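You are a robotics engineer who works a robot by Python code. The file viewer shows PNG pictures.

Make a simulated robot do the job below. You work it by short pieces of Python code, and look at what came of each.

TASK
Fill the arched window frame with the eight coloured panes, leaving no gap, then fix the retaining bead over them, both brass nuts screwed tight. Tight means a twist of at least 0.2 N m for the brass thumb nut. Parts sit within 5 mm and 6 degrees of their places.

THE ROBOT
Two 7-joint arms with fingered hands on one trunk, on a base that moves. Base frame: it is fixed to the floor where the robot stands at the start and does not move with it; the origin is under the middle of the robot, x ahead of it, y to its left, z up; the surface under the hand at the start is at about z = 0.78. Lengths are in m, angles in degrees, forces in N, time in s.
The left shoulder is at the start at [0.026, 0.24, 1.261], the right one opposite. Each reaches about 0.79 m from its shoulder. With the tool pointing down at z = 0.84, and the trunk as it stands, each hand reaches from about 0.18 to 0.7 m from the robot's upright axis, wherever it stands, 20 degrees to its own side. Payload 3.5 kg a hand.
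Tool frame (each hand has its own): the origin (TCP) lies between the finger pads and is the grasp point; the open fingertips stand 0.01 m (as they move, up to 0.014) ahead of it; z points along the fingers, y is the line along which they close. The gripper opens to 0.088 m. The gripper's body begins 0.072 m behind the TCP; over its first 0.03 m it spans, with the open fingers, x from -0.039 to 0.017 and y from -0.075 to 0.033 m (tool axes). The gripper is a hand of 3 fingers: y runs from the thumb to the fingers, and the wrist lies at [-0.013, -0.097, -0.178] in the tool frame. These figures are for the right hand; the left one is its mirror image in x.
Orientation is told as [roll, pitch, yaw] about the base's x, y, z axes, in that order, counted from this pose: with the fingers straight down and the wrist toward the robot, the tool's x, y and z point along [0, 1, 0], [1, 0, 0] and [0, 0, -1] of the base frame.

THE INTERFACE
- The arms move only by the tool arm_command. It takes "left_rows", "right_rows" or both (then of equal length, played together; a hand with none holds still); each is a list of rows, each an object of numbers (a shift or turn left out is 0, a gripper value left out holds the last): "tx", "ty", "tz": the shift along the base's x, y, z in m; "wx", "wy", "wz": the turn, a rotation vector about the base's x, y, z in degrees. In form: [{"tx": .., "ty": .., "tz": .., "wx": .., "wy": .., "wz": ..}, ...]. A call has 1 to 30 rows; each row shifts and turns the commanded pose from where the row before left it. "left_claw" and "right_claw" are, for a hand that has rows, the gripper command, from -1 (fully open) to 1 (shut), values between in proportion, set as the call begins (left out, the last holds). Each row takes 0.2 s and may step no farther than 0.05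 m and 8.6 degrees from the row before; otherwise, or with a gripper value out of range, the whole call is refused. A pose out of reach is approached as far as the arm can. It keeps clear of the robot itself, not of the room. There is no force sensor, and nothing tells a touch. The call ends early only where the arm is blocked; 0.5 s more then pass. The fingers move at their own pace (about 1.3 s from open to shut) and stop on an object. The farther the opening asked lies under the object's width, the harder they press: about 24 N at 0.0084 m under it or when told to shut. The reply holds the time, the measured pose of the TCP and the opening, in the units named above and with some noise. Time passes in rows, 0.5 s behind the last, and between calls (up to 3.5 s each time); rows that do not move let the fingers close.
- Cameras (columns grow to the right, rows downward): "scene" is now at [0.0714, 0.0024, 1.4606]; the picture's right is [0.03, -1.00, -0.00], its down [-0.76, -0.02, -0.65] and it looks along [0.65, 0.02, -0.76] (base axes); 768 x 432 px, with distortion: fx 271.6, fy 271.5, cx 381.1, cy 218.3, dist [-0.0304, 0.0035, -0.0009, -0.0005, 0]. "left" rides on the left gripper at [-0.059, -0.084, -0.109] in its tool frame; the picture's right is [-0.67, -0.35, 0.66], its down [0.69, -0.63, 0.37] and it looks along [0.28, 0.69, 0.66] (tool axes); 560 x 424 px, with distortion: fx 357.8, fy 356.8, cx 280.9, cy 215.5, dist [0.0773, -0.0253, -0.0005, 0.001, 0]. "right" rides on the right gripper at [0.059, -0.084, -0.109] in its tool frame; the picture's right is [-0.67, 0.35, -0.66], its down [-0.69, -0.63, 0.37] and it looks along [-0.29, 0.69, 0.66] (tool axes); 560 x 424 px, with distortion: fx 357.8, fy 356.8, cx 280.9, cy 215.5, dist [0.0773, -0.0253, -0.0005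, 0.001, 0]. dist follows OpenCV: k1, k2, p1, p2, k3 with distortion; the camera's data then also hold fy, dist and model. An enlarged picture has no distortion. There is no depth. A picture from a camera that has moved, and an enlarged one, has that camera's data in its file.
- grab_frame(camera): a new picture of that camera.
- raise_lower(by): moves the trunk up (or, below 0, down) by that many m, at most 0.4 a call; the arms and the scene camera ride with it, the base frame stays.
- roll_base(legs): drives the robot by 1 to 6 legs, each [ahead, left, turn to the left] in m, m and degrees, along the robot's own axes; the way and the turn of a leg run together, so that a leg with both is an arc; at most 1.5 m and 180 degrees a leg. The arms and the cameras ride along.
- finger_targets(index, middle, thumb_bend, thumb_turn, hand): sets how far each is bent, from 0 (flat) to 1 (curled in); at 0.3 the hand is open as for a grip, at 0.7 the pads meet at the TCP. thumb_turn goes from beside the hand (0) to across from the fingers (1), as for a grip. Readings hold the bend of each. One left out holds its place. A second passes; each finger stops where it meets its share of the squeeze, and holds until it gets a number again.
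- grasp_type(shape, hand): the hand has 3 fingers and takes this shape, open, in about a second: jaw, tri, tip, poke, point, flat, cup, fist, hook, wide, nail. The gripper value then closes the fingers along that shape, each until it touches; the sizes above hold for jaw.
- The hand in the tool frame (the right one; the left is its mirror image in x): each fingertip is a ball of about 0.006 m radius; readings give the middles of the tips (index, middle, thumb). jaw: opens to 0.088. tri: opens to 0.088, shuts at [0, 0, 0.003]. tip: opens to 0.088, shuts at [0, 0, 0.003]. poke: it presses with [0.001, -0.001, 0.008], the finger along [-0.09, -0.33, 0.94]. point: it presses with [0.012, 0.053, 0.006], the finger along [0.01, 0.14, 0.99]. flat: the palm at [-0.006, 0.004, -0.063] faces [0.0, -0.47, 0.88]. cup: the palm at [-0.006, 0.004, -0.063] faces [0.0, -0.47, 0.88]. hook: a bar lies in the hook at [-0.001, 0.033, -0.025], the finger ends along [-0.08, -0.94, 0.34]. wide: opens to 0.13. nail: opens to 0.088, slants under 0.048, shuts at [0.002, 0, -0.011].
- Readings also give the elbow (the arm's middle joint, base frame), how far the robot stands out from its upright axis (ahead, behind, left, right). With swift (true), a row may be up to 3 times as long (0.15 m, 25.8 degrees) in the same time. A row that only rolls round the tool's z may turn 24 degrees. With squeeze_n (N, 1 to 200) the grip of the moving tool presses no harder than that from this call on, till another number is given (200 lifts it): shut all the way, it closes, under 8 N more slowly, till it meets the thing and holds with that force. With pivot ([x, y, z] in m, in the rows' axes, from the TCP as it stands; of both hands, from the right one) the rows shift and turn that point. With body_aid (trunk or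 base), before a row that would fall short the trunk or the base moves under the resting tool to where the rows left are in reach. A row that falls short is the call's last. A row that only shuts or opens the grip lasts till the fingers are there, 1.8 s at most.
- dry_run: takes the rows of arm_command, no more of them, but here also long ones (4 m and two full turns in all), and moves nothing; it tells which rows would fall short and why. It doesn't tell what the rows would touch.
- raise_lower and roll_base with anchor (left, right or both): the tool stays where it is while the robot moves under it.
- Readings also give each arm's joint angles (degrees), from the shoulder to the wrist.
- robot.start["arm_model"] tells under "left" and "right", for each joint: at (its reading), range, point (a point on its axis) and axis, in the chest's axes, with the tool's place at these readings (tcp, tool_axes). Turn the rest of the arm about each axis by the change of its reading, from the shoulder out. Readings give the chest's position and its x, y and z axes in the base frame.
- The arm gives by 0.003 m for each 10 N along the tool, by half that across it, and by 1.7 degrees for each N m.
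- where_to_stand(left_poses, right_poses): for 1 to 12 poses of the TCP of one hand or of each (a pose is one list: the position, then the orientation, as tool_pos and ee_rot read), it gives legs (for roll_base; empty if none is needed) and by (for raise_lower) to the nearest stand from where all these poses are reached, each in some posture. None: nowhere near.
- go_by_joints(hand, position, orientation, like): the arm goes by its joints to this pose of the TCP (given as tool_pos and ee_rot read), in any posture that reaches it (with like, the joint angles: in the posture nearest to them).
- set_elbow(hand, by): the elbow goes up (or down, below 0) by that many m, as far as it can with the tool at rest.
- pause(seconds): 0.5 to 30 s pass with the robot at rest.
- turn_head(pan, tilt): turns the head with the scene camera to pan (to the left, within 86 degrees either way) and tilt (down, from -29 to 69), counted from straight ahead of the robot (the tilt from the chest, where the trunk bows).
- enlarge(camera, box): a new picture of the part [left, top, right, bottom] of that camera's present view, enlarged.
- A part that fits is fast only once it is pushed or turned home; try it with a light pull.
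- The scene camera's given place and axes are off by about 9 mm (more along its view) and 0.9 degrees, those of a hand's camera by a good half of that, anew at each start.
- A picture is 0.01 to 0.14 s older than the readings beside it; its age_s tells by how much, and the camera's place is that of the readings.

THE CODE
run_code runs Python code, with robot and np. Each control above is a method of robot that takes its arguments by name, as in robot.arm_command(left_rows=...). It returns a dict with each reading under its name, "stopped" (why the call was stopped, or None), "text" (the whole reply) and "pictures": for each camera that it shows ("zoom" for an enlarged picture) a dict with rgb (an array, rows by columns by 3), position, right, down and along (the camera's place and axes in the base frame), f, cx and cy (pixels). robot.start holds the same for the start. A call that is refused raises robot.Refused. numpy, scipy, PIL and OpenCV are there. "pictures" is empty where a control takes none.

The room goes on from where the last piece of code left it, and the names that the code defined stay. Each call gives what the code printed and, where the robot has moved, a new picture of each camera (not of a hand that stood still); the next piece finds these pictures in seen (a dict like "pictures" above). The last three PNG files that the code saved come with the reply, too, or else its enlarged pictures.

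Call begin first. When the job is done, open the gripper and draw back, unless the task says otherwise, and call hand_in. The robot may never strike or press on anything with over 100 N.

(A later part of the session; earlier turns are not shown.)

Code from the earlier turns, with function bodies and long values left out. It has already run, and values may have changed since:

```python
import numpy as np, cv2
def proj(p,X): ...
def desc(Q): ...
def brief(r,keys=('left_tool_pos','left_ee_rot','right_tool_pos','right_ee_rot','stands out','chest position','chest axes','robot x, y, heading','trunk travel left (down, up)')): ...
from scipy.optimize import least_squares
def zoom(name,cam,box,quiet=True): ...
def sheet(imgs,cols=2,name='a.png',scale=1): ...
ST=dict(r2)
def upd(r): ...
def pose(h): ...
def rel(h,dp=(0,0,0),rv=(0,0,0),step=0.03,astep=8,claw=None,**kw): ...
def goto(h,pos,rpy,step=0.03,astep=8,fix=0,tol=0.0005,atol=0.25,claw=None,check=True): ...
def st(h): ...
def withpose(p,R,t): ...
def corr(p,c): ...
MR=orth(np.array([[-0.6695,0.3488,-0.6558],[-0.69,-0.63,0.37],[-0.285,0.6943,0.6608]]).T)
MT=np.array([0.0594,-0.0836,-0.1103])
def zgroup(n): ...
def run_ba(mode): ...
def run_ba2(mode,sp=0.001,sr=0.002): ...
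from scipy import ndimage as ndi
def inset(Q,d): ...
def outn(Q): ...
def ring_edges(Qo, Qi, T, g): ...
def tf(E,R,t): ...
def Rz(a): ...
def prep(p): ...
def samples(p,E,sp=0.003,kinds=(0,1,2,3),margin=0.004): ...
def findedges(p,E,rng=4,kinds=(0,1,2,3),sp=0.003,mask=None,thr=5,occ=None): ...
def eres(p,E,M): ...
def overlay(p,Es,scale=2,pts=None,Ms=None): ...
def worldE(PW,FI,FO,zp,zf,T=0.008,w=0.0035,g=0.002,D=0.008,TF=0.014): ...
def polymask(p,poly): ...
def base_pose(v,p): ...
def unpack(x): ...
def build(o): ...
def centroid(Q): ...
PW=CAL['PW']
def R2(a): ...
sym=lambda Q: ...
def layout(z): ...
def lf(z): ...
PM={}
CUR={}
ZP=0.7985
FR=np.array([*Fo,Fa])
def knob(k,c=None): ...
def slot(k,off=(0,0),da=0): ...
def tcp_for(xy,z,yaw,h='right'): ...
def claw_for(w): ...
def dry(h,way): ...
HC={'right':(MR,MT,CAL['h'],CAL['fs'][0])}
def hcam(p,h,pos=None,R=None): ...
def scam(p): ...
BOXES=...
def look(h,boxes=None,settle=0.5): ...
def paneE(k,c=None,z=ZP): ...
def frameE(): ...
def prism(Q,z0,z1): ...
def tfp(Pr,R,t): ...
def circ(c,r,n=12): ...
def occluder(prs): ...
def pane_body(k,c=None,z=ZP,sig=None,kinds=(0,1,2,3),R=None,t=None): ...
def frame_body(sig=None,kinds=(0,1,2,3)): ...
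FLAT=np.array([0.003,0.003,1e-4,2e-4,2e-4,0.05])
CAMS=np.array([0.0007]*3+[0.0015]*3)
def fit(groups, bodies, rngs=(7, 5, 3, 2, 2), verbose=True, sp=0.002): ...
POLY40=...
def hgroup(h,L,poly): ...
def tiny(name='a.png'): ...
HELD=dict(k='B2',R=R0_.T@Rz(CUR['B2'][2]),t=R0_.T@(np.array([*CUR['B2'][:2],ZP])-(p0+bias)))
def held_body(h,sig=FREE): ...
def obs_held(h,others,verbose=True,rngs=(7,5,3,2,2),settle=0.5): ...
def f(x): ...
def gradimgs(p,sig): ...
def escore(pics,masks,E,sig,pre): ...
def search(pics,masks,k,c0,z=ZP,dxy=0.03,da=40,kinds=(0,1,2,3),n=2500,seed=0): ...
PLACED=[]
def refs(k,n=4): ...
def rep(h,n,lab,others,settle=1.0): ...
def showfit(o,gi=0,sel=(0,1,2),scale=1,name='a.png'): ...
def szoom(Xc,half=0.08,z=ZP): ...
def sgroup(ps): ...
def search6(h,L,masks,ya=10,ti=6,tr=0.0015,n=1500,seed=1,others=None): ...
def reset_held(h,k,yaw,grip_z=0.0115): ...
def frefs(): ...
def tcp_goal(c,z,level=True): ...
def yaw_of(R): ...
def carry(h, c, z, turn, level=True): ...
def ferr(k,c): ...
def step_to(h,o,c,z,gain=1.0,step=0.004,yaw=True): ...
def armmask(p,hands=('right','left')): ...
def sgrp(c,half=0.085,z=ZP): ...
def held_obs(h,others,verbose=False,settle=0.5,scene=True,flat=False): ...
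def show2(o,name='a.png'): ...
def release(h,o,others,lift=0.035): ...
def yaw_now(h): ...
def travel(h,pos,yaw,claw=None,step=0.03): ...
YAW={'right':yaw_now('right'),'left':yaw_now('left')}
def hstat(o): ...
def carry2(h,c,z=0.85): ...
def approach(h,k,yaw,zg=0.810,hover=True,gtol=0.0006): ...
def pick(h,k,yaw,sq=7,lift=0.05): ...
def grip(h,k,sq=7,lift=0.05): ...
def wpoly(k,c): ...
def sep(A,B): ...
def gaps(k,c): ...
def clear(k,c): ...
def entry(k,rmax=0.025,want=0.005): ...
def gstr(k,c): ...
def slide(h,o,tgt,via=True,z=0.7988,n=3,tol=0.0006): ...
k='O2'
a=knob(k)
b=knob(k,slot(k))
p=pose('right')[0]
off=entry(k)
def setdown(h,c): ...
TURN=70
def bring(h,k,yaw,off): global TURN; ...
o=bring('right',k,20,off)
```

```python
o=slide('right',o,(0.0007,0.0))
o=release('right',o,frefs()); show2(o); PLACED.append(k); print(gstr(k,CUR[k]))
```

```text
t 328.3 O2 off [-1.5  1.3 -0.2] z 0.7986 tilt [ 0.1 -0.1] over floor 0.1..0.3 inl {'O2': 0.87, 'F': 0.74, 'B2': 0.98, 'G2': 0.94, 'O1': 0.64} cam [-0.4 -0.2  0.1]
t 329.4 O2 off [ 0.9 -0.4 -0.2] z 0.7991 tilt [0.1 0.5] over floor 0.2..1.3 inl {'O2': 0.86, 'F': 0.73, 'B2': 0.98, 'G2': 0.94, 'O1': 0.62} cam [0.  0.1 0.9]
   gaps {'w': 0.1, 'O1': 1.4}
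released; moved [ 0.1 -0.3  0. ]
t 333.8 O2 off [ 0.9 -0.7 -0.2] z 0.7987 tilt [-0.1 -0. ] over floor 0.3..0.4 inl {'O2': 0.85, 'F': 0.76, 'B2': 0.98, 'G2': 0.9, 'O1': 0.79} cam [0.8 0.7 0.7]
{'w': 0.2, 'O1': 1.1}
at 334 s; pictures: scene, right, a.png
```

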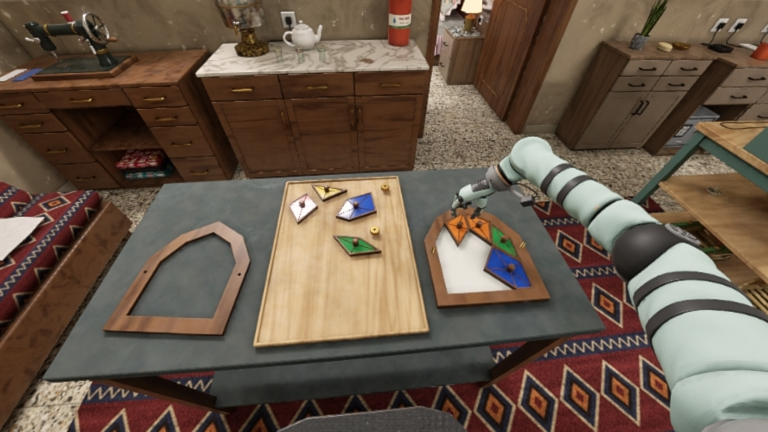

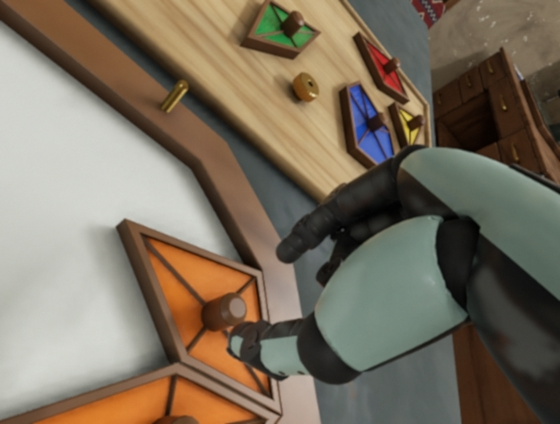

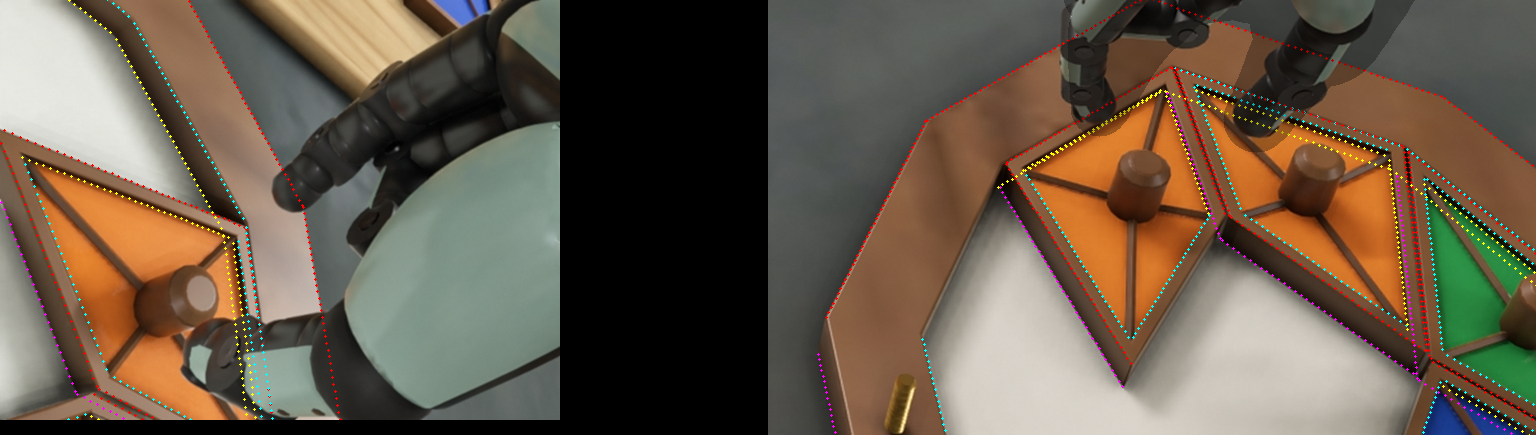

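```python
k='G1'; TURN=(FR[2]-CUR[k][2]+180)%360-180; print(TURN)
a=knob(k);b=knob(k,slot(k)); p=pose('right')[0]
res={y0:dry('right',[([p[0],p[1],0.875],83),([*a,0.875],y0),([*a,0.81],y0),([*a,0.86],y0),([*b,0.86],y0+TURN),([*b,0.81],y0+TURN)]) for y0 in (-10,0)}
print(res)
off=entry(k,0.03,0.0045); print(off,gstr(k,slot(k,off)))
assert res[-10].startswith('every')
o=bring('right',k,-10,off); show2(o)
```

```text
99.42693185839585
{-10: 'every row is in reach', 0: 'every row is in reach'}
[-0.0262 -0.0041] {'w': 4.8, 'O2': 4.5}
right t 337.5 [0.6872, 0.0488, 0.8747] [0.0, -0.3, -10.0] w 0.0388 el [0.5043, -0.2259, 1.0583] q [74.0, 20.2, -67.2, 82.9, 65.4, -107.9, 122.7]
  appr 0 inl 0.91 d [ -0.9   1.2 -29.2] cam [ 0.4 -0.1 -0. ]
  appr 1 inl 0.90 d [ -1.1   1.1 -12.4] cam [-0.3 -0.2 -0.1]
  appr 2 inl 0.94 d [-0.  -1.3 -0.1] cam [ 0.2 -1.1  0.4]
  appr 3 inl 0.94 d [0.8 0.7 0.3] cam [ 0.4 -1.4  0.1]
  appr 4 inl 0.94 d [-0.5 -0.3 -0.2] cam [-0.5 -1.  -0.3]
right t 346.7 [0.691, 0.0475, 0.8103] [-0.3, 0.4, -9.7] w 0.0129 el [0.4938, -0.2166, 1.0345] q [70.3, 17.3, -72.0, 75.2, 57.2, -96.8, 119.1]
gripped: moved [ 2.8 -0.6  4.1] tilt 0.3 {'G1': 0.9, 'B1': 0.89, 'Y': 0.92}
right t 351.5 [0.6629, -0.1902, 0.8606] [-0.1, 0.0, 85.3] w 0.013 el [0.4274, -0.4395, 1.0946] q [59.0, 62.9, -59.9, 86.3, 128.4, -66.2, -41.5]
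t 352.0 G1 off [-26.2  -2.1  -2.3] z 0.8508 tilt [-0.5  0.7] over floor 51.6..53.0 inl {'G1': 0.92, 'F': 0.97, 'B2': 0.99, 'G2': 0.99, 'O1': 0.68, 'O2': 0.14} cam [ 0.3 -0.2  0.7]
t 354.0 G1 off [-26.4  -3.7  -0.1] z 0.8214 tilt [-0.2  0.4] over floor 22.5..23.4 inl {'G1': 0.82, 'F': 0.95, 'B2': 0.99, 'G2': 0.98, 'O1': 0.65, 'O2': 0.14} cam [-0.6 -0.3  0. ]
   gaps {'w': 4.3, 'O2': 5.0}
t 356.0 G1 off [-26.8  -4.7  -0.6] z 0.8050 tilt [1.2 0.2] over floor 5.9..7.4 inl {'G1': 0.81, 'F': 0.99, 'B2': 0.99, 'G2': 1.0, 'O1': 0.7, 'O2': 0.64} cam [ 0.2  0.8 -0.4]
   gaps {'w': 4.8, 'O2': 3.6}
t 357.3 G1 off [-26.1  -4.5  -0.1] z 0.7994 tilt [0.3 0.3] over floor 0.6..1.5 inl {'G1': 0.88, 'F': 0.91, 'B2': 0.99, 'G2': 1.0, 'O1': 0.85, 'O2': 0.52} cam [-0.   1.1 -0.1]
   gaps {'w': 5.1, 'O2': 4.1}
at 357 s; pictures: scene, right, a.png
```

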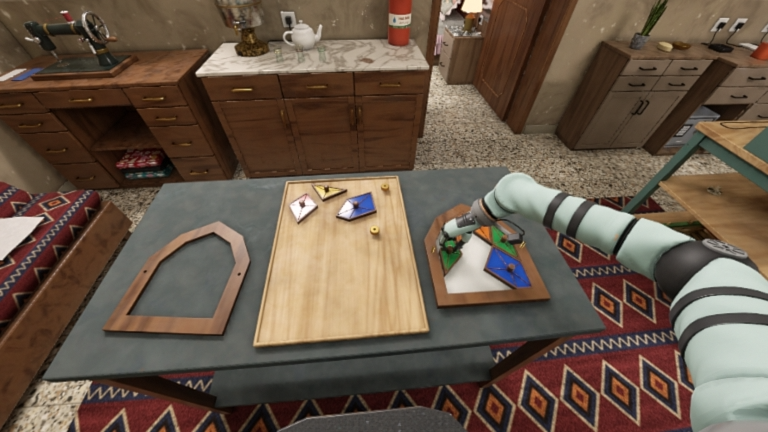

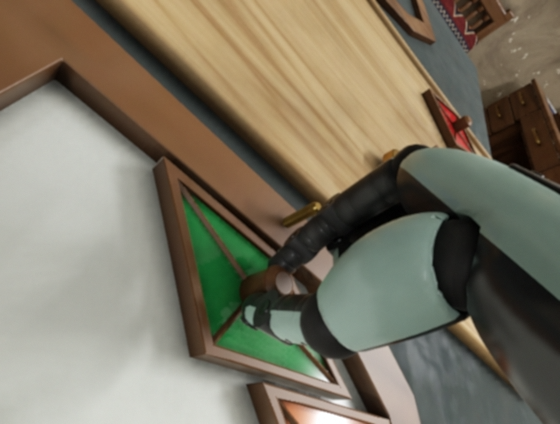

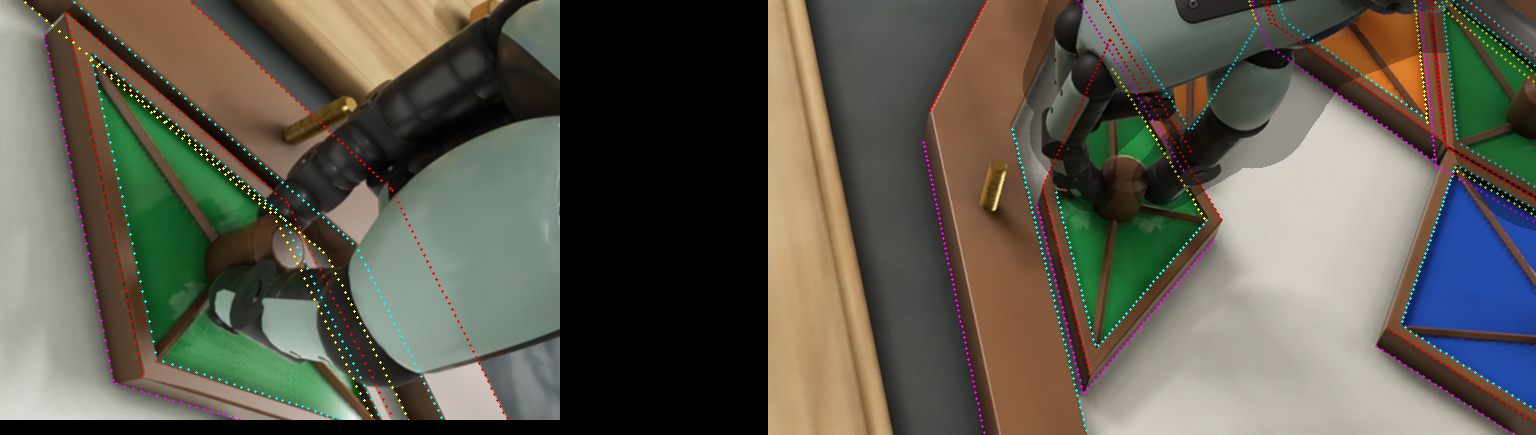

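```python
step_to('right',o,slot(k,(-0.011,-0.0018)),0.7995,step=0.003); o=held_obs('right',frefs()); hstat(o); print(gstr(k,o['B'][k]['c']))
o=slide('right',o,(0.0004,0.0004))
o=release('right',o,frefs()); show2(o); PLACED.append(k); print(gstr(k,CUR[k]))
```

```text
t 359.3 G1 off [-11.   -0.7   0.4] z 0.7995 tilt [0.4 0.3] over floor 0.7..1.5 inl {'G1': 0.87, 'F': 0.95, 'B2': 0.83, 'O1': 0.98, 'O2': 0.5} cam [-0.2  0.7  0.6]
{'w': 1.3, 'O2': 4.1}
t 360.9 G1 off [-1.8 -0.3  1.4] z 0.7996 tilt [0.5 0.3] over floor 0.7..1.8 inl {'G1': 0.87, 'F': 0.92, 'B2': 0.87, 'O1': 1.0, 'O2': 0.65} cam [ 0.3  0.8 -0.7]
t 362.1 G1 off [ 0.5  0.2 -0.1] z 0.7994 tilt [0.2 0.3] over floor 0.6..1.3 inl {'G1': 0.85, 'F': 0.91, 'B2': 0.79, 'O1': 1.0, 'O2': 0.66} cam [-0.1  0.3 -0.8]
   gaps {'w': 0.3, 'O2': 2.2}
released; moved [ 0.2 -0.1 -0. ]
t 366.2 G1 off [ 0.8  0.1 -0.1] z 0.7989 tilt [-0.1  0.1] over floor 0.4..0.6 inl {'G1': 0.82, 'F': 0.97, 'B2': 0.72, 'G2': 0.93, 'O1': 0.91, 'O2': 0.86} cam [ 0.4 -0.5 -0.9]
{'w': 0.2, 'O2': 2.1}
at 366 s; pictures: scene, right, a.png
```

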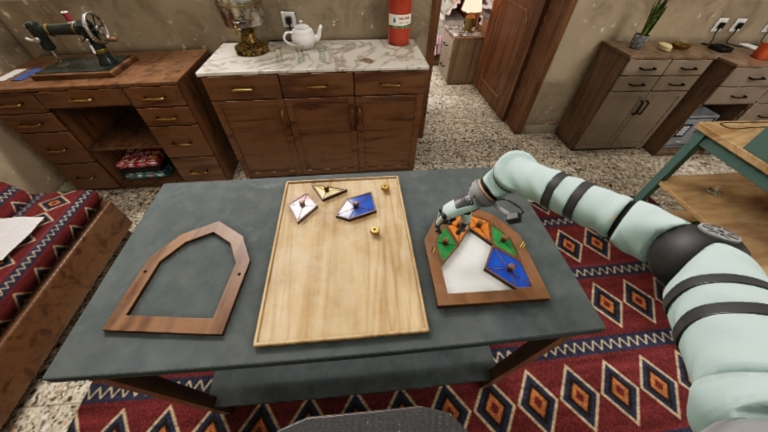

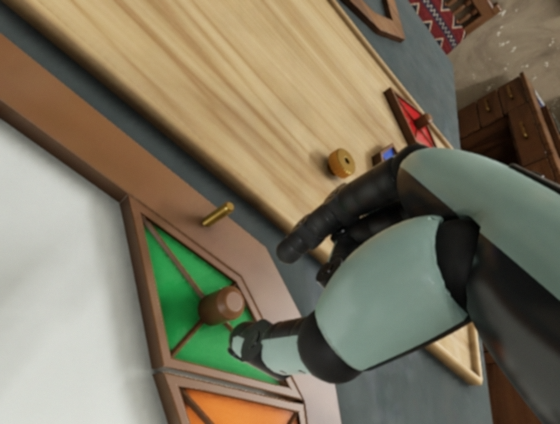

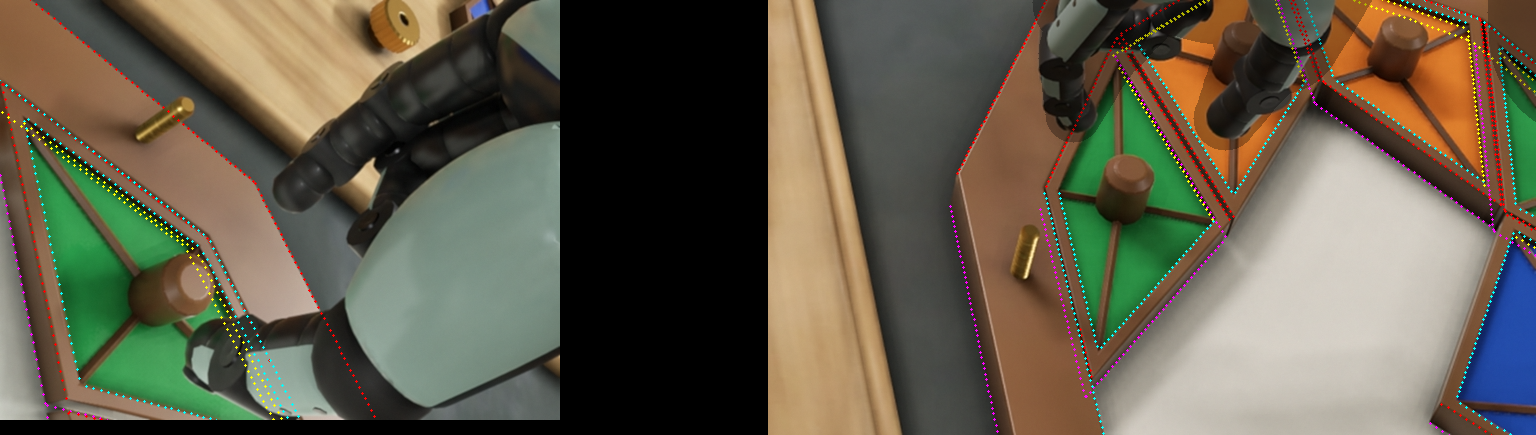

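```python
rel('right',(0,0,0.08),step=0.02)
travel('right',[0.62,-0.42,0.98],45); st('right')
upd(robot.grasp_type(shape='tip',hand='left'))
goto('left',[0.56,0.52,0.98],[0,0,0],claw=claw_for(0.04)); st('left'); YAW['left']=0
LV=[]
def lview(tag):
    upd(robot.pause(seconds=0.8)); zs=[zoom(tag+'_%d'%i,'left',b) for i,b in enumerate(BOXES['left'][:2])]
    LV.append(dict(tag=tag,zs=zs,pos=pose('left')[0],R=pose('left')[1],ft=np.array(ST['left_fingertips']))); st('left')
for i,(p_,o_) in enumerate([([0.68,0.30,0.93],[0,0,-15]),([0.72,0.24,0.90],[0,0,-50]),([0.72,0.16,0.90],[0,0,0]),([0.73,0.20,0.90],[0,18,-10]),([0.72,0.16,0.90],[15,0,-20])]):
    try: goto('left',p_,o_); lview('l%d'%i)
    except RuntimeError as e: print(i,e)
MRl=np.diag([-1,1,1])@MR@np.diag([-1,1,1]); MTl=MT*[-1,1,1]
for v in LV: g=v['zs'][0]; print(v['R'].T@(g['position']-v['pos']),v['R'].T@g['along'],v['R'].T@g['right'])
print(MRl.T)
HC['left']=(MRl,MTl,np.zeros(6),0)
sheet([overlay(hcam(q,'left',v['pos'],v['R']),[paneE(j) for j in('Y','R','B1')],scale=1) for v in LV for q in v['zs'][:1]],3)
```

```text
right t 370.4 [0.6163, -0.4184, 0.9792] [0.2, 0.2, 45.0] w 0.0332 el [0.2812, -0.5197, 1.23] q [45.1, 104.3, -52.5, 97.2, 145.6, -52.6, -35.4]
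left t 374.8 [0.5596, 0.5195, 0.9757] [-0.2, 0.0, 0.3] w 0.0397 el [0.1714, 0.5444, 1.1335] q [0.2, 85.0, 9.5, 102.6, 98.1, -66.7, 28.2]
left t 378.3 [0.6795, 0.3001, 0.9299] [-0.1, 0.2, -15.3] w 0.0397 el [0.3405, 0.4725, 1.0449] q [44.7, 57.6, -28.4, 100.9, 79.7, -81.4, 43.4]
left t 380.6 [0.719, 0.239, 0.8998] [0.3, -0.1, -49.8] w 0.0397 el [0.3948, 0.4198, 1.0321] q [53.6, 44.5, -31.1, 78.3, 97.4, -79.8, -4.1]
left t 383.2 [0.7209, 0.1604, 0.9003] [0.2, -0.2, -0.3] w 0.0397 el [0.4201, 0.3688, 1.0164] q [56.6, 34.9, -41.2, 92.4, 60.0, -95.1, 76.4]
left t 385.0 [0.7289, 0.199, 0.8997] [-0.1, 18.1, -9.7] w 0.0397 el [0.4413, 0.3578, 1.0521] q [64.8, 34.4, -39.3, 72.0, 83.3, -101.6, 55.4]
left t 387.0 [0.7203, 0.1612, 0.9007] [15.2, 0.1, -20.3] w 0.0397 el [0.4225, 0.3722, 1.0257] q [58.4, 35.9, -45.3, 93.3, 58.2, -91.6, 54.1]
[-0.0608 -0.084  -0.1084] [0.2874 0.6958 0.6582] [-0.6663 -0.3484  0.6593]
[-0.0582 -0.083  -0.1074] [0.2834 0.6952 0.6605] [-0.6696 -0.3496  0.6554]
[-0.0602 -0.0849 -0.1089] [0.2859 0.6932 0.6616] [-0.6715 -0.3476  0.6545]
[-0.0591 -0.0841 -0.1083] [0.2863 0.6954 0.6591] [-0.6691 -0.3473  0.657 ]
[-0.0603 -0.0828 -0.1091] [0.2826 0.696  0.6601] [-0.6701 -0.3491  0.655 ]
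[[-0.6697 -0.3488  0.6556]
 [ 0.6862 -0.6281  0.3668]
 [ 0.2839  0.6956  0.66  ]]
at 387 s; pictures: scene, right, left, a.png
```

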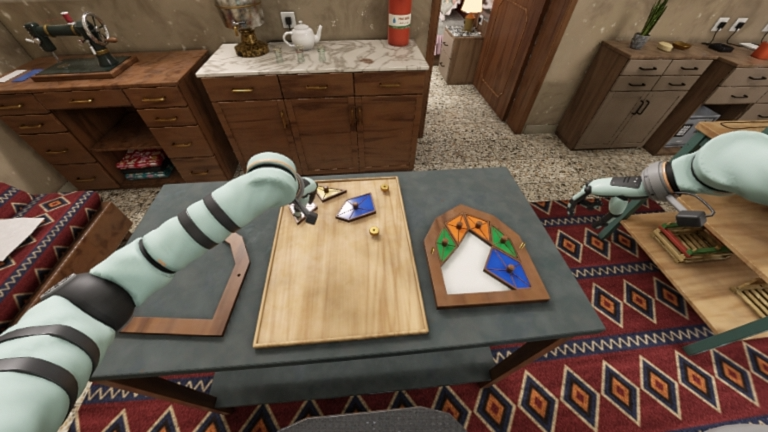

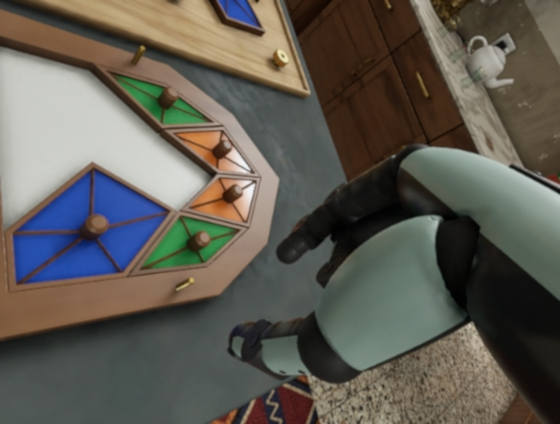

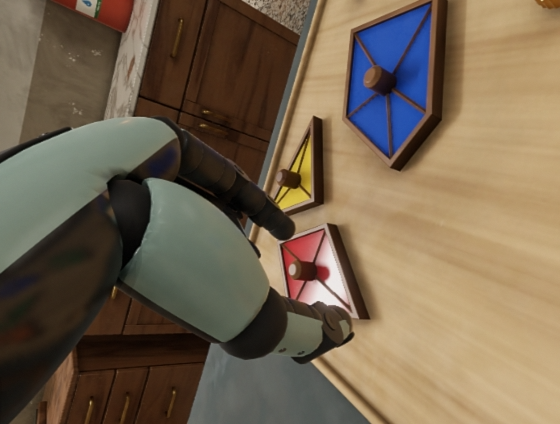

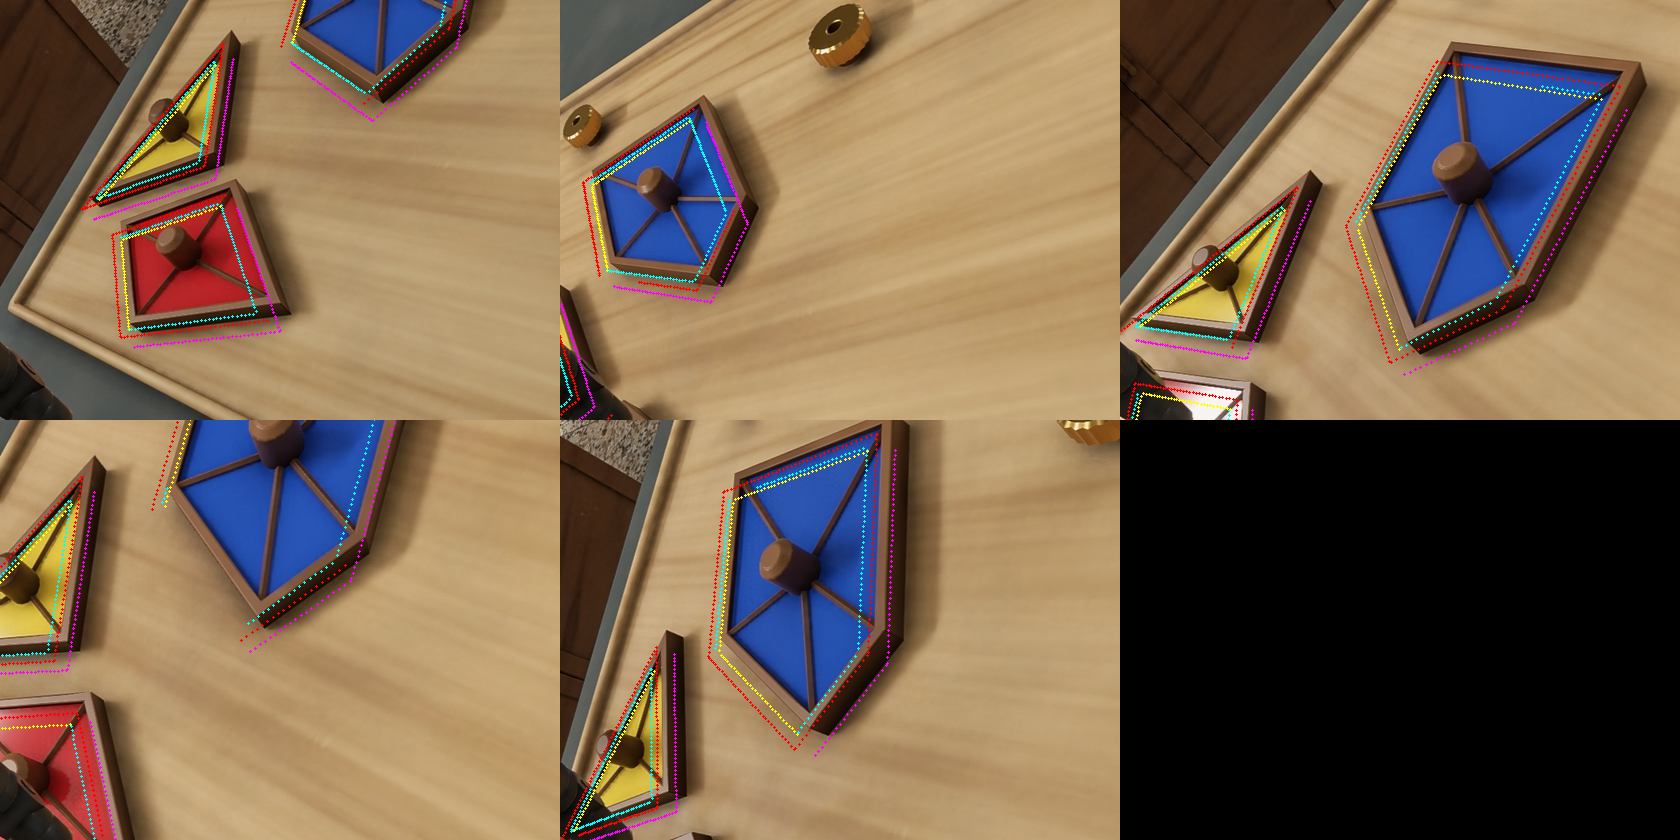

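```python
LP=[((0,0),dict(Y_1=(231,31),Y_2=(215,149),R_1=(237,179),R_2=(281,303),R_0=(122,216))),((560,0),dict(B1_1=(704,95),B1_2=(748,194),B1_3=(710,267))),
((1120,0),dict(B1_0=(1451,42),B1_1=(1641,62),B1_3=(1410,337),Y_1=(1310,170))),((0,420),dict(Y_1=(94,456),R_1=(93,692),B1_3=(255,614))),((560,420),dict(B1_0=(735,474),B1_3=(811,727),Y_1=(667,630)))]
MTl=np.array([-0.0597,-0.0838,-0.1084])
def lc(x,v,q):
    HC['left']=(MRl,MTl,x,0); return hcam(q,'left',v['pos'],v['R'])
def f(x):
    out=[]
    for v,(off_,d) in zip(LV,LP):
        Xs=np.array([[*PW[n.split('_')[0]][int(n[-1])],ZP] for n in d]); out.append((proj(lc(x,v,v['zs'][0]),Xs)-(np.array(list(d.values()))-off_)).ravel())
    return np.concatenate(out+[x[:3]/0.005])
s_=least_squares(f,np.zeros(6),x_scale=1e-3); xl=s_.x; print(xl[:3]*1e3,np.degrees(xl[3:]),s_.fun.std())
for it in range(2):
    cp=[]
    for v in LV:
        Lq=[lc(xl,v,q) for q in v['zs']]; g=dict(pics=Lq,pivot=v['pos'],sig=CAMS*2,masks=[polymask(p,POLY40*[-1,1]+[561.8,0]) for p in Lq])
        o=fit([g],[pane_body(j) for j in('Y','R','B1')],verbose=False); cp.append(o['G'][0]['pics'][0]); print((o['G'][0]['d'][:3]*1e3).round(1),np.degrees(o['G'][0]['d'][3:]).round(2),[round(float(b['inl']),2) for b in o['B'].values()])
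    Xs=np.array([[*P,ZP] for j in('Y','R','B1') for P in PW[j]])
    def f2(x): return np.concatenate([(proj(lc(x,v,v['zs'][0]),Xs)-proj(c_,Xs)).ravel() for v,c_ in zip(LV,cp)]+[x[:3]/0.005])
    s_=least_squares(f2,xl,x_scale=1e-3); xl=s_.x; print(xl[:3]*1e3,np.degrees(xl[3:]),s_.fun.std())
HC['left']=(MRl,MTl,xl,0)
L=look('left',settle=0); p_,R_=pose('left'); tips=p_+np.array(ST['left_fingertips'])@R_.T
sheet([overlay(q,[paneE(j) for j in('Y','R','B1')],scale=1,pts=tips) for q in L],3)
```

```text
[-8.1846  9.7641  1.8691] [ 0.3926  0.3839 -0.086 ] 1.7671480895175926
[ 0.  -1.6 -0.8] [ 0.17 -0.01  0.08] [0.96, 0.93, 1.0]
[-1.5 -1.2  0.9] [ 0.19 -0.18  0.2 ] [0.74, 0.57, 1.0]
[ 0.8 -0.6 -0.2] [0.08 0.06 0.06] [0.96, 0.67, 0.91]
[ 0.  -0.2 -0.5] [ 0.17 -0.03 -0.14] [1.0, 0.57, 1.0]
[-0.3 -1.  -1. ] [ 0.16 -0.1   0.06] [0.87, 0.75, 0.93]
[-7.2828  9.2554  2.3512] [0.387  0.2926 0.0289] 0.8612745968449915
[-0.3 -1.  -0.3] [0.07 0.03 0.13] [0.96, 0.93, 1.0]
[-1.4 -0.5  1.3] [ 0.13 -0.13  0.24] [0.74, 0.58, 1.0]
[ 0.3 -0.1  0.4] [-0.02  0.08  0.12] [0.96, 0.7, 0.9]
[-0.1  0.3  0.1] [ 0.13 -0.02 -0.05] [0.99, 0.64, 1.0]
[-0.6 -0.5 -0.3] [ 0.06 -0.05  0.12] [0.87, 0.76, 0.92]
[-7.1702  9.1627  2.3682] [0.375  0.2704 0.0405] 0.8819162304820515
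at 387 s; pictures: a.png
```

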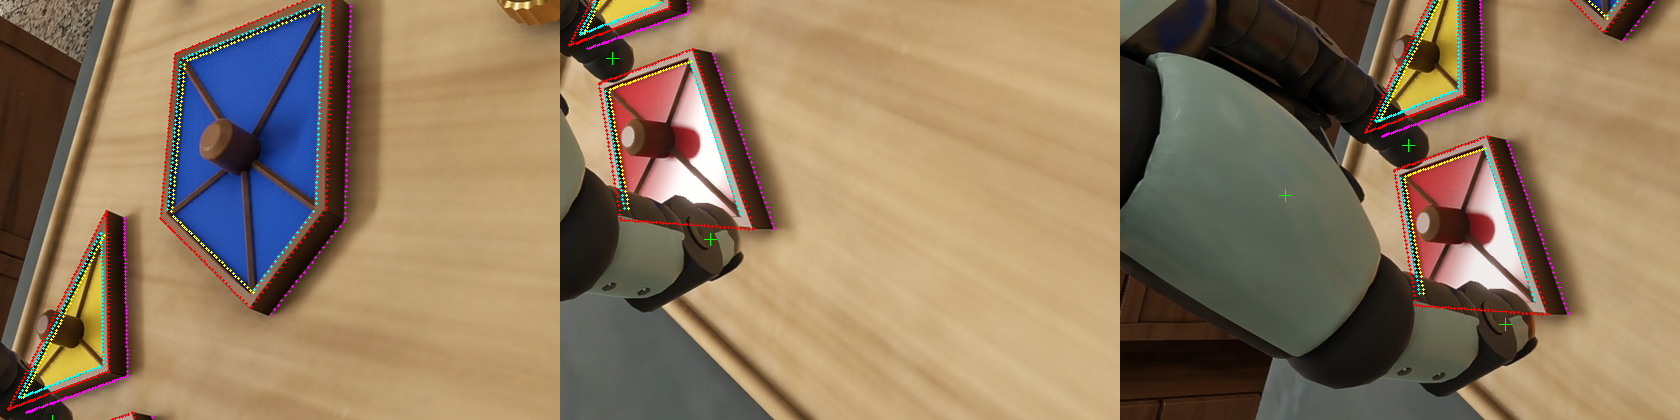

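```python
def hgroup(h,L,poly):
    if h=='left': poly=poly*[-1,1]+[561.8+12,-22]; poly[poly[:,0]<10,0]=-10; poly[poly[:,1]>400,1]=430
    ms=[polymask(p,poly) for p in L]
    if h=='left': ms=[ndi.binary_dilation(m,iterations=6) for m in ms]
    return dict(pics=L,pivot=pose(h)[0],sig=CAMS,masks=ms)
goto('left',[0.74,0.2,0.92],[0,0,0]); YAW['left']=0
goto('right',[0.66,-0.45,0.95],[0,0,45])
r=upd(robot.raise_lower(by=-0.1,anchor='both')); brief(r); st('left'); st('right')
r=upd(robot.turn_head(pan=0,tilt=30))
for k,ys in (('Y',(-20,0,20)),('R',(-20,0,20)),('B1',(-30,-10,10))):
    a=knob(k)
    for y0 in ys: print(k,y0,dry('left',[([*a,0.865],y0),([*a,0.81],y0)])[:150])
```

```text
stopped: None t 391.9
  left_tool_pos [0.7419, 0.2007, 0.9209]
  left_ee_rot [-0.2, 0.0, 0.1]
  right_tool_pos [0.6617, -0.451, 0.9539]
  right_ee_rot [-0.2, 0.0, 44.7]
  stands out [0.66, 0.256, 0.455, 0.611]
  chest position [0.1903, 0.0036, 1.057]
  chest axes [[0.9614, 0.0635, -0.2677], [-0.0656, 0.9978, 0.0011], [0.2672, 0.0165, 0.9635]]
  robot x, y, heading [0.1394, 0.0002, 4.0]
  trunk travel left (down, up) [-0.136, 0.318]
left t 391.9 [0.7419, 0.2007, 0.9209] [-0.2, 0.0, 0.1] w 0.0397 el [0.4712, 0.4002, 0.9603] q [71.6, 45.7, -29.4, 102.4, 83.9, -117.2, 84.7]
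right t 391.9 [0.6617, -0.451, 0.9539] [-0.2, 0.0, 44.7] w 0.0332 el [0.3123, -0.5113, 1.1487] q [55.2, 112.5, -47.0, 89.4, 158.1, -68.2, -33.9]
Y -20 every row is in reach
Y 0 every row is in reach
Y 20 every row is in reach
R -20 every row is in reach
R 0 every row is in reach
R 20 every row is in reach
B1 -30 every row is in reach
B1 -10 every row is in reach
B1 10 every row is in reach
at 393 s; pictures: scene, right, left
```

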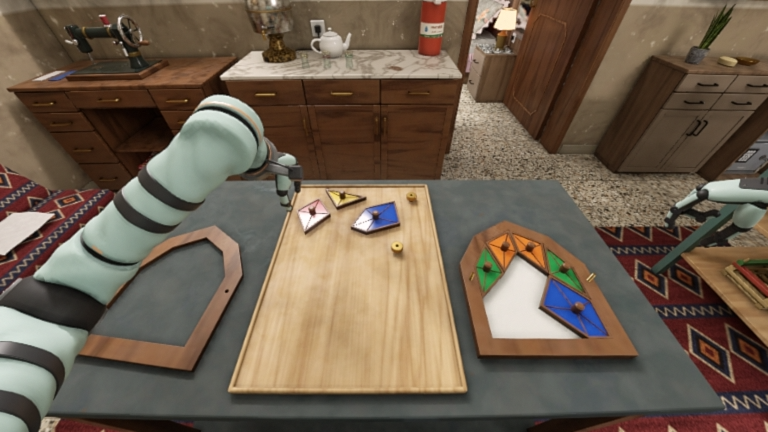

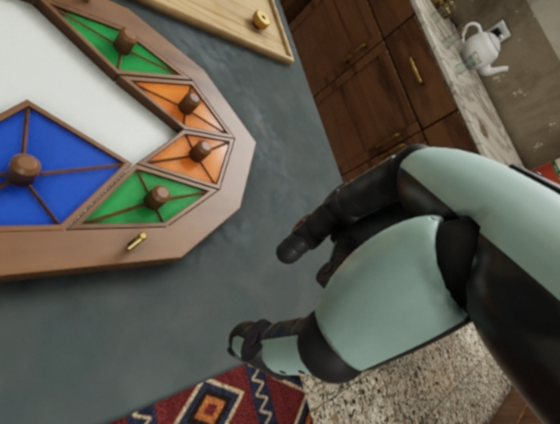

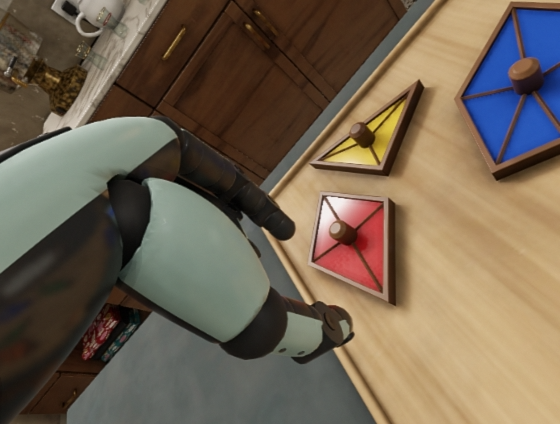

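```python
def elbow_up(h,want=0.98):
    z=ST[h+'_elbow'][2]
    if z<want-0.01: upd(robot.set_elbow(hand=h,by=round(want-z,3))); print('elbow',z,'->',ST[h+'_elbow'])
elbow_up('left',1.03)
k='R'; o=pick('left',k,-15); st('left'); show2(o)
```

```text
elbow 0.9593 -> [0.4645, 0.4331, 1.025]
left t 395.6 [0.8259, 0.2052, 0.8732] [-0.2, 0.1, -15.2] w 0.0397 el [0.4892, 0.3879, 0.9949] q [80.5, 45.9, -45.1, 75.3, 82.0, -81.0, 45.7]
  appr 0 inl 0.73 d [ -2.6   1.4 -30.7] cam [-0.4 -0.8  0.7]
  appr 1 inl 0.69 d [  0.1  -0.4 -12.7] cam [ 0.3 -1.3  0. ]
  appr 2 inl 0.49 d [ 2.2 -0.9 -0.6] cam [ 0.1 -1.6  0.6]
Traceback (most recent call last):
  File "code68", line 6, in <module>
    k='R'; o=pick('left',k,-15); st('left'); show2(o)
             ~~~~^^^^^^^^^^^^^^
  File "code51", line 31, in pick
    approach(h,k,yaw)
    ~~~~~~~~^^^^^^^^^
  File "code51", line 10, in approach
    if b['inl']<0.5: raise RuntimeError('bad fit')
                     ^^^^^^^^^^^^^^^^^^^^^^^^^^^^^
RuntimeError: bad fit
at 400 s; pictures: scene, left, 1086_zoom.png, 1087_zoom.png, 1088_zoom.png
```

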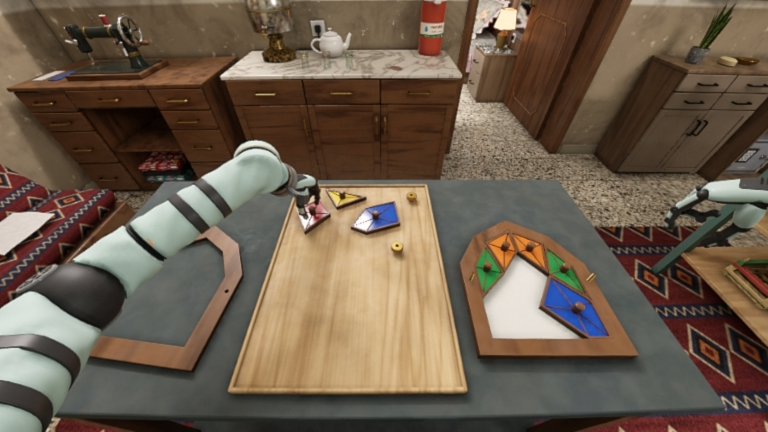

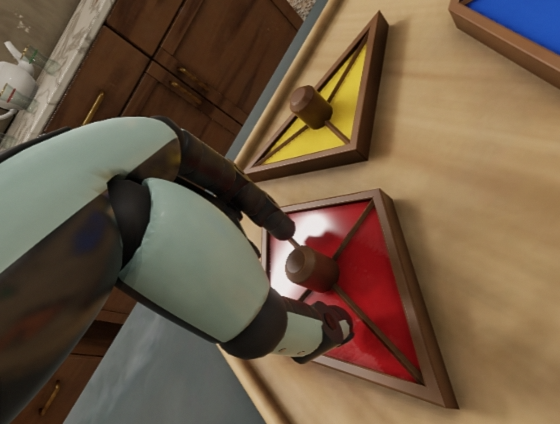

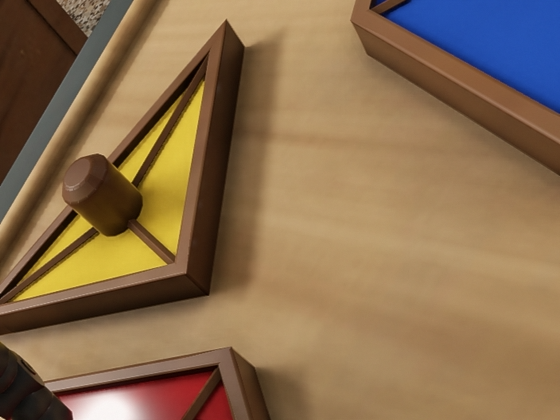

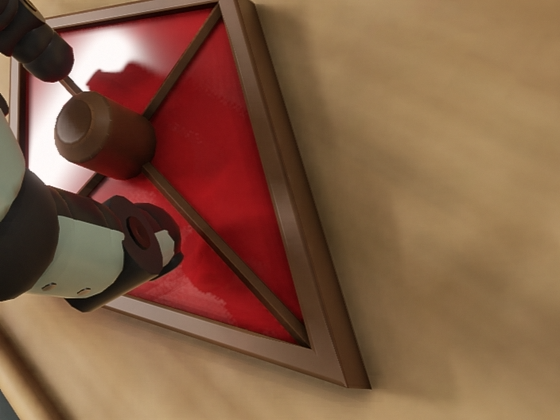

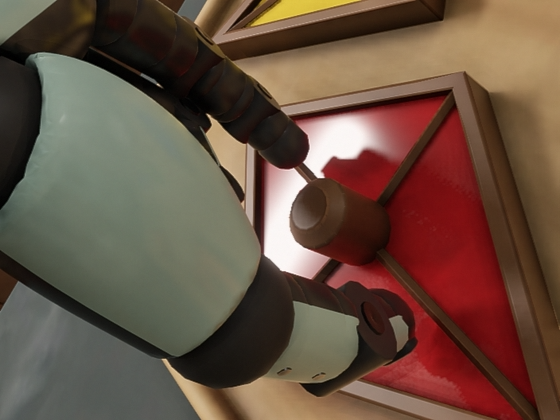

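```python
L=look('left',settle=0); g=hgroup('left',L,POLY40); g['sig']=CAMS*2
o=fit([g],[pane_body('R',sig=FLAT),pane_body('Y'),pane_body('B1')],rngs=(8,6,4,3,2,2))
print(desc(PM['R']),desc(PW['R']))
p_,R_=pose('left'); tips=o['G'][0]['pos']+np.array(ST['left_fingertips'])@R_.T
sheet([overlay(q,[b['E'] for b in o['B'].values()],scale=1.5,pts=np.vstack([tips,[[*knob('R',o['B']['R']['c']),0.815]]])) for q in o['G'][0]['pics'][1:]],2)
```

```text
R n=372 inl=0.56 d mm [ 0.8 -0.7 -0. ] deg [-0.    0.    0.12] z 0.7985
  Y n=398 inl=0.98 
  B1 n=93 inl=0.96 
  cam0 d mm [ 0.  -1.8  0.8] deg [0.1  0.15 0.26]
(array([69.4, 79.8, 79.8, 69.4]), array([ 77.1, 108.6,  65.7, 108.6]), -5249) (array([69.5, 79.4, 79.9, 68.5]), array([ 77.3, 108.3,  65.5, 108.8]), -5205)
at 400 s; pictures: a.png
```

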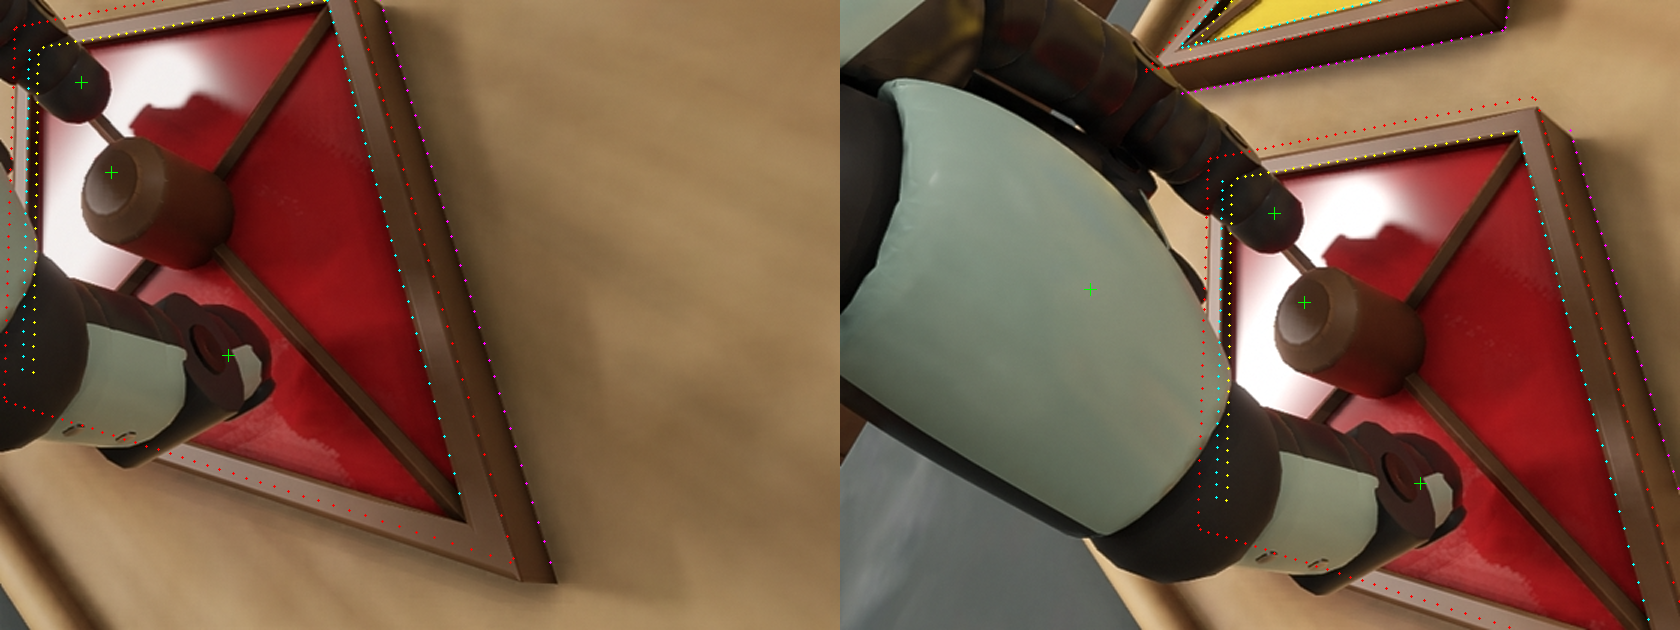

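```python
CUR['R']=search(o['G'][0]['pics'],g['masks'],'R',o['B']['R']['c'],dxy=0.004,da=3,n=600)
o=fit([g],[pane_body('R',sig=FLAT),pane_body('Y'),pane_body('B1')],rngs=(8,6,4,3,2,2)); CUR['R']=o['B']['R']['c']; print(CUR['R'])
raw=zoom('tmp','left',BOXES['left'][2]); vv=dict(pos=pose('left')[0],R=pose('left')[1]); cc=o['G'][0]['pics'][2]
Xn=np.array([[*P,ZP] for P in np.vstack([wpoly('R',CUR['R']),PW['Y']])])
def f2(x): return np.concatenate([(proj(lc(x,v,v['zs'][0]),Xs)-proj(c_,Xs)).ravel()*0.5 for v,c_ in zip(LV,cp)]+[(proj(lc(x,vv,raw),Xn)-proj(cc,Xn)).ravel(),x[:3]/0.005])
s_=least_squares(f2,xl,x_scale=1e-3); xl=s_.x; print(xl[:3]*1e3,np.degrees(xl[3:]),s_.fun.std()); HC['left']=(MRl,MTl,xl,0)
def flatfit(gs,k,others):
    sg=FLAT*[.5,.5,1,1,1,.5]
    o=fit(gs,[pane_body(k,sig=sg)]+others,verbose=False,rngs=(8,6,4,3,2,2))
    if o['B'][k]['inl']<0.8:
        c=search(sum([x['pics'] for x in o['G']],[]),sum([x['masks'] for x in gs],[]),k,o['B'][k]['c'],dxy=0.004,da=4,n=500)
        o2=fit(gs,[pane_body(k,c,sig=sg)]+others,verbose=False,rngs=(6,4,3,2,2))
        if o2['B'][k]['inl']>o['B'][k]['inl']: o=o2
    return o
def approach(h,k,yaw,zg=0.810,hover=True,gtol=0.0006):
    if hover:
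        goto(h,tcp_for(knob(k),0.84,yaw,h),[0,0,yaw],claw=claw_for(0.04),step=0.02)
    for it in range(7):
        L=look(h); o=flatfit([hgroup(h,L,POLY40)],k,refs(k))
        b=o['B'][k]; CUR[k]=b['c']; g=o['G'][0]
        d=tcp_for(knob(k),zg,yaw,h)-g['pos']; dt=pose(h)[1].T@d
        print('  appr',it,'inl %.2f'%b['inl'],'d',(d*1e3).round(1),'cam',(g['d'][:3]*1e3).round(1))
        if b['inl']<0.5: raise RuntimeError('bad fit')
        if abs(dt[0])<gtol and abs(dt[1])<0.001 and abs(d[2])<0.0013: break
        if it==6: break
        if d[2]<-0.02: rel(h,d*[1,1,0.6],step=0.008)
        elif d[2]<-0.005: rel(h,d,step=0.004)
        else: rel(h,d*0.7)
    R=g['dR']@pose(h)[1]
    HELD.update(k=k,R=R.T@b['R'],t=R.T@(b['t']-g['pos']),h=h)
    return o
o=approach('left','R',-15,hover=False)
o=grip('left','R'); st('left'); show2(o)
```

```text
R n=377 inl=0.49 d mm [ 0.8 -0.3 -0. ] deg [-0.    0.    0.16] z 0.7985
  Y n=398 inl=0.98 
  B1 n=93 inl=0.96 
  cam0 d mm [ 0.  -1.8  0.7] deg [0.09 0.16 0.26]
[ 0.8268  0.2055 -3.9072]
[-6.3753  6.1507  1.6885] [-0.1145  0.1344  0.1191] 0.6694961092074881
  appr 0 inl 0.72 d [ 1.7 -2.  -0.3] cam [-0.1 -0.2  0.2]
  appr 1 inl 0.71 d [ 0.3  0.1 -0.4] cam [-0.6  0.3 -0.7]
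left t 404.4 [0.8289, 0.2052, 0.8108] [-0.1, 0.0, -15.1] w 0.0121 el [0.4836, 0.3833, 0.9607] q [75.1, 43.0, -46.2, 72.5, 75.2, -73.1, 42.2]
gripped: moved [ 0.3  0.2 -0.7] tilt 2.0 {'R': 0.74, 'Y': 0.98, 'B1': 0.93}
left t 406.6 [0.8282, 0.2064, 0.8607] [-0.1, 0.0, -15.1] w 0.0121 el [0.4913, 0.3862, 0.987] q [79.2, 45.1, -44.8, 74.4, 80.3, -79.5, 44.5]
at 407 s; pictures: scene, left, a.png
```

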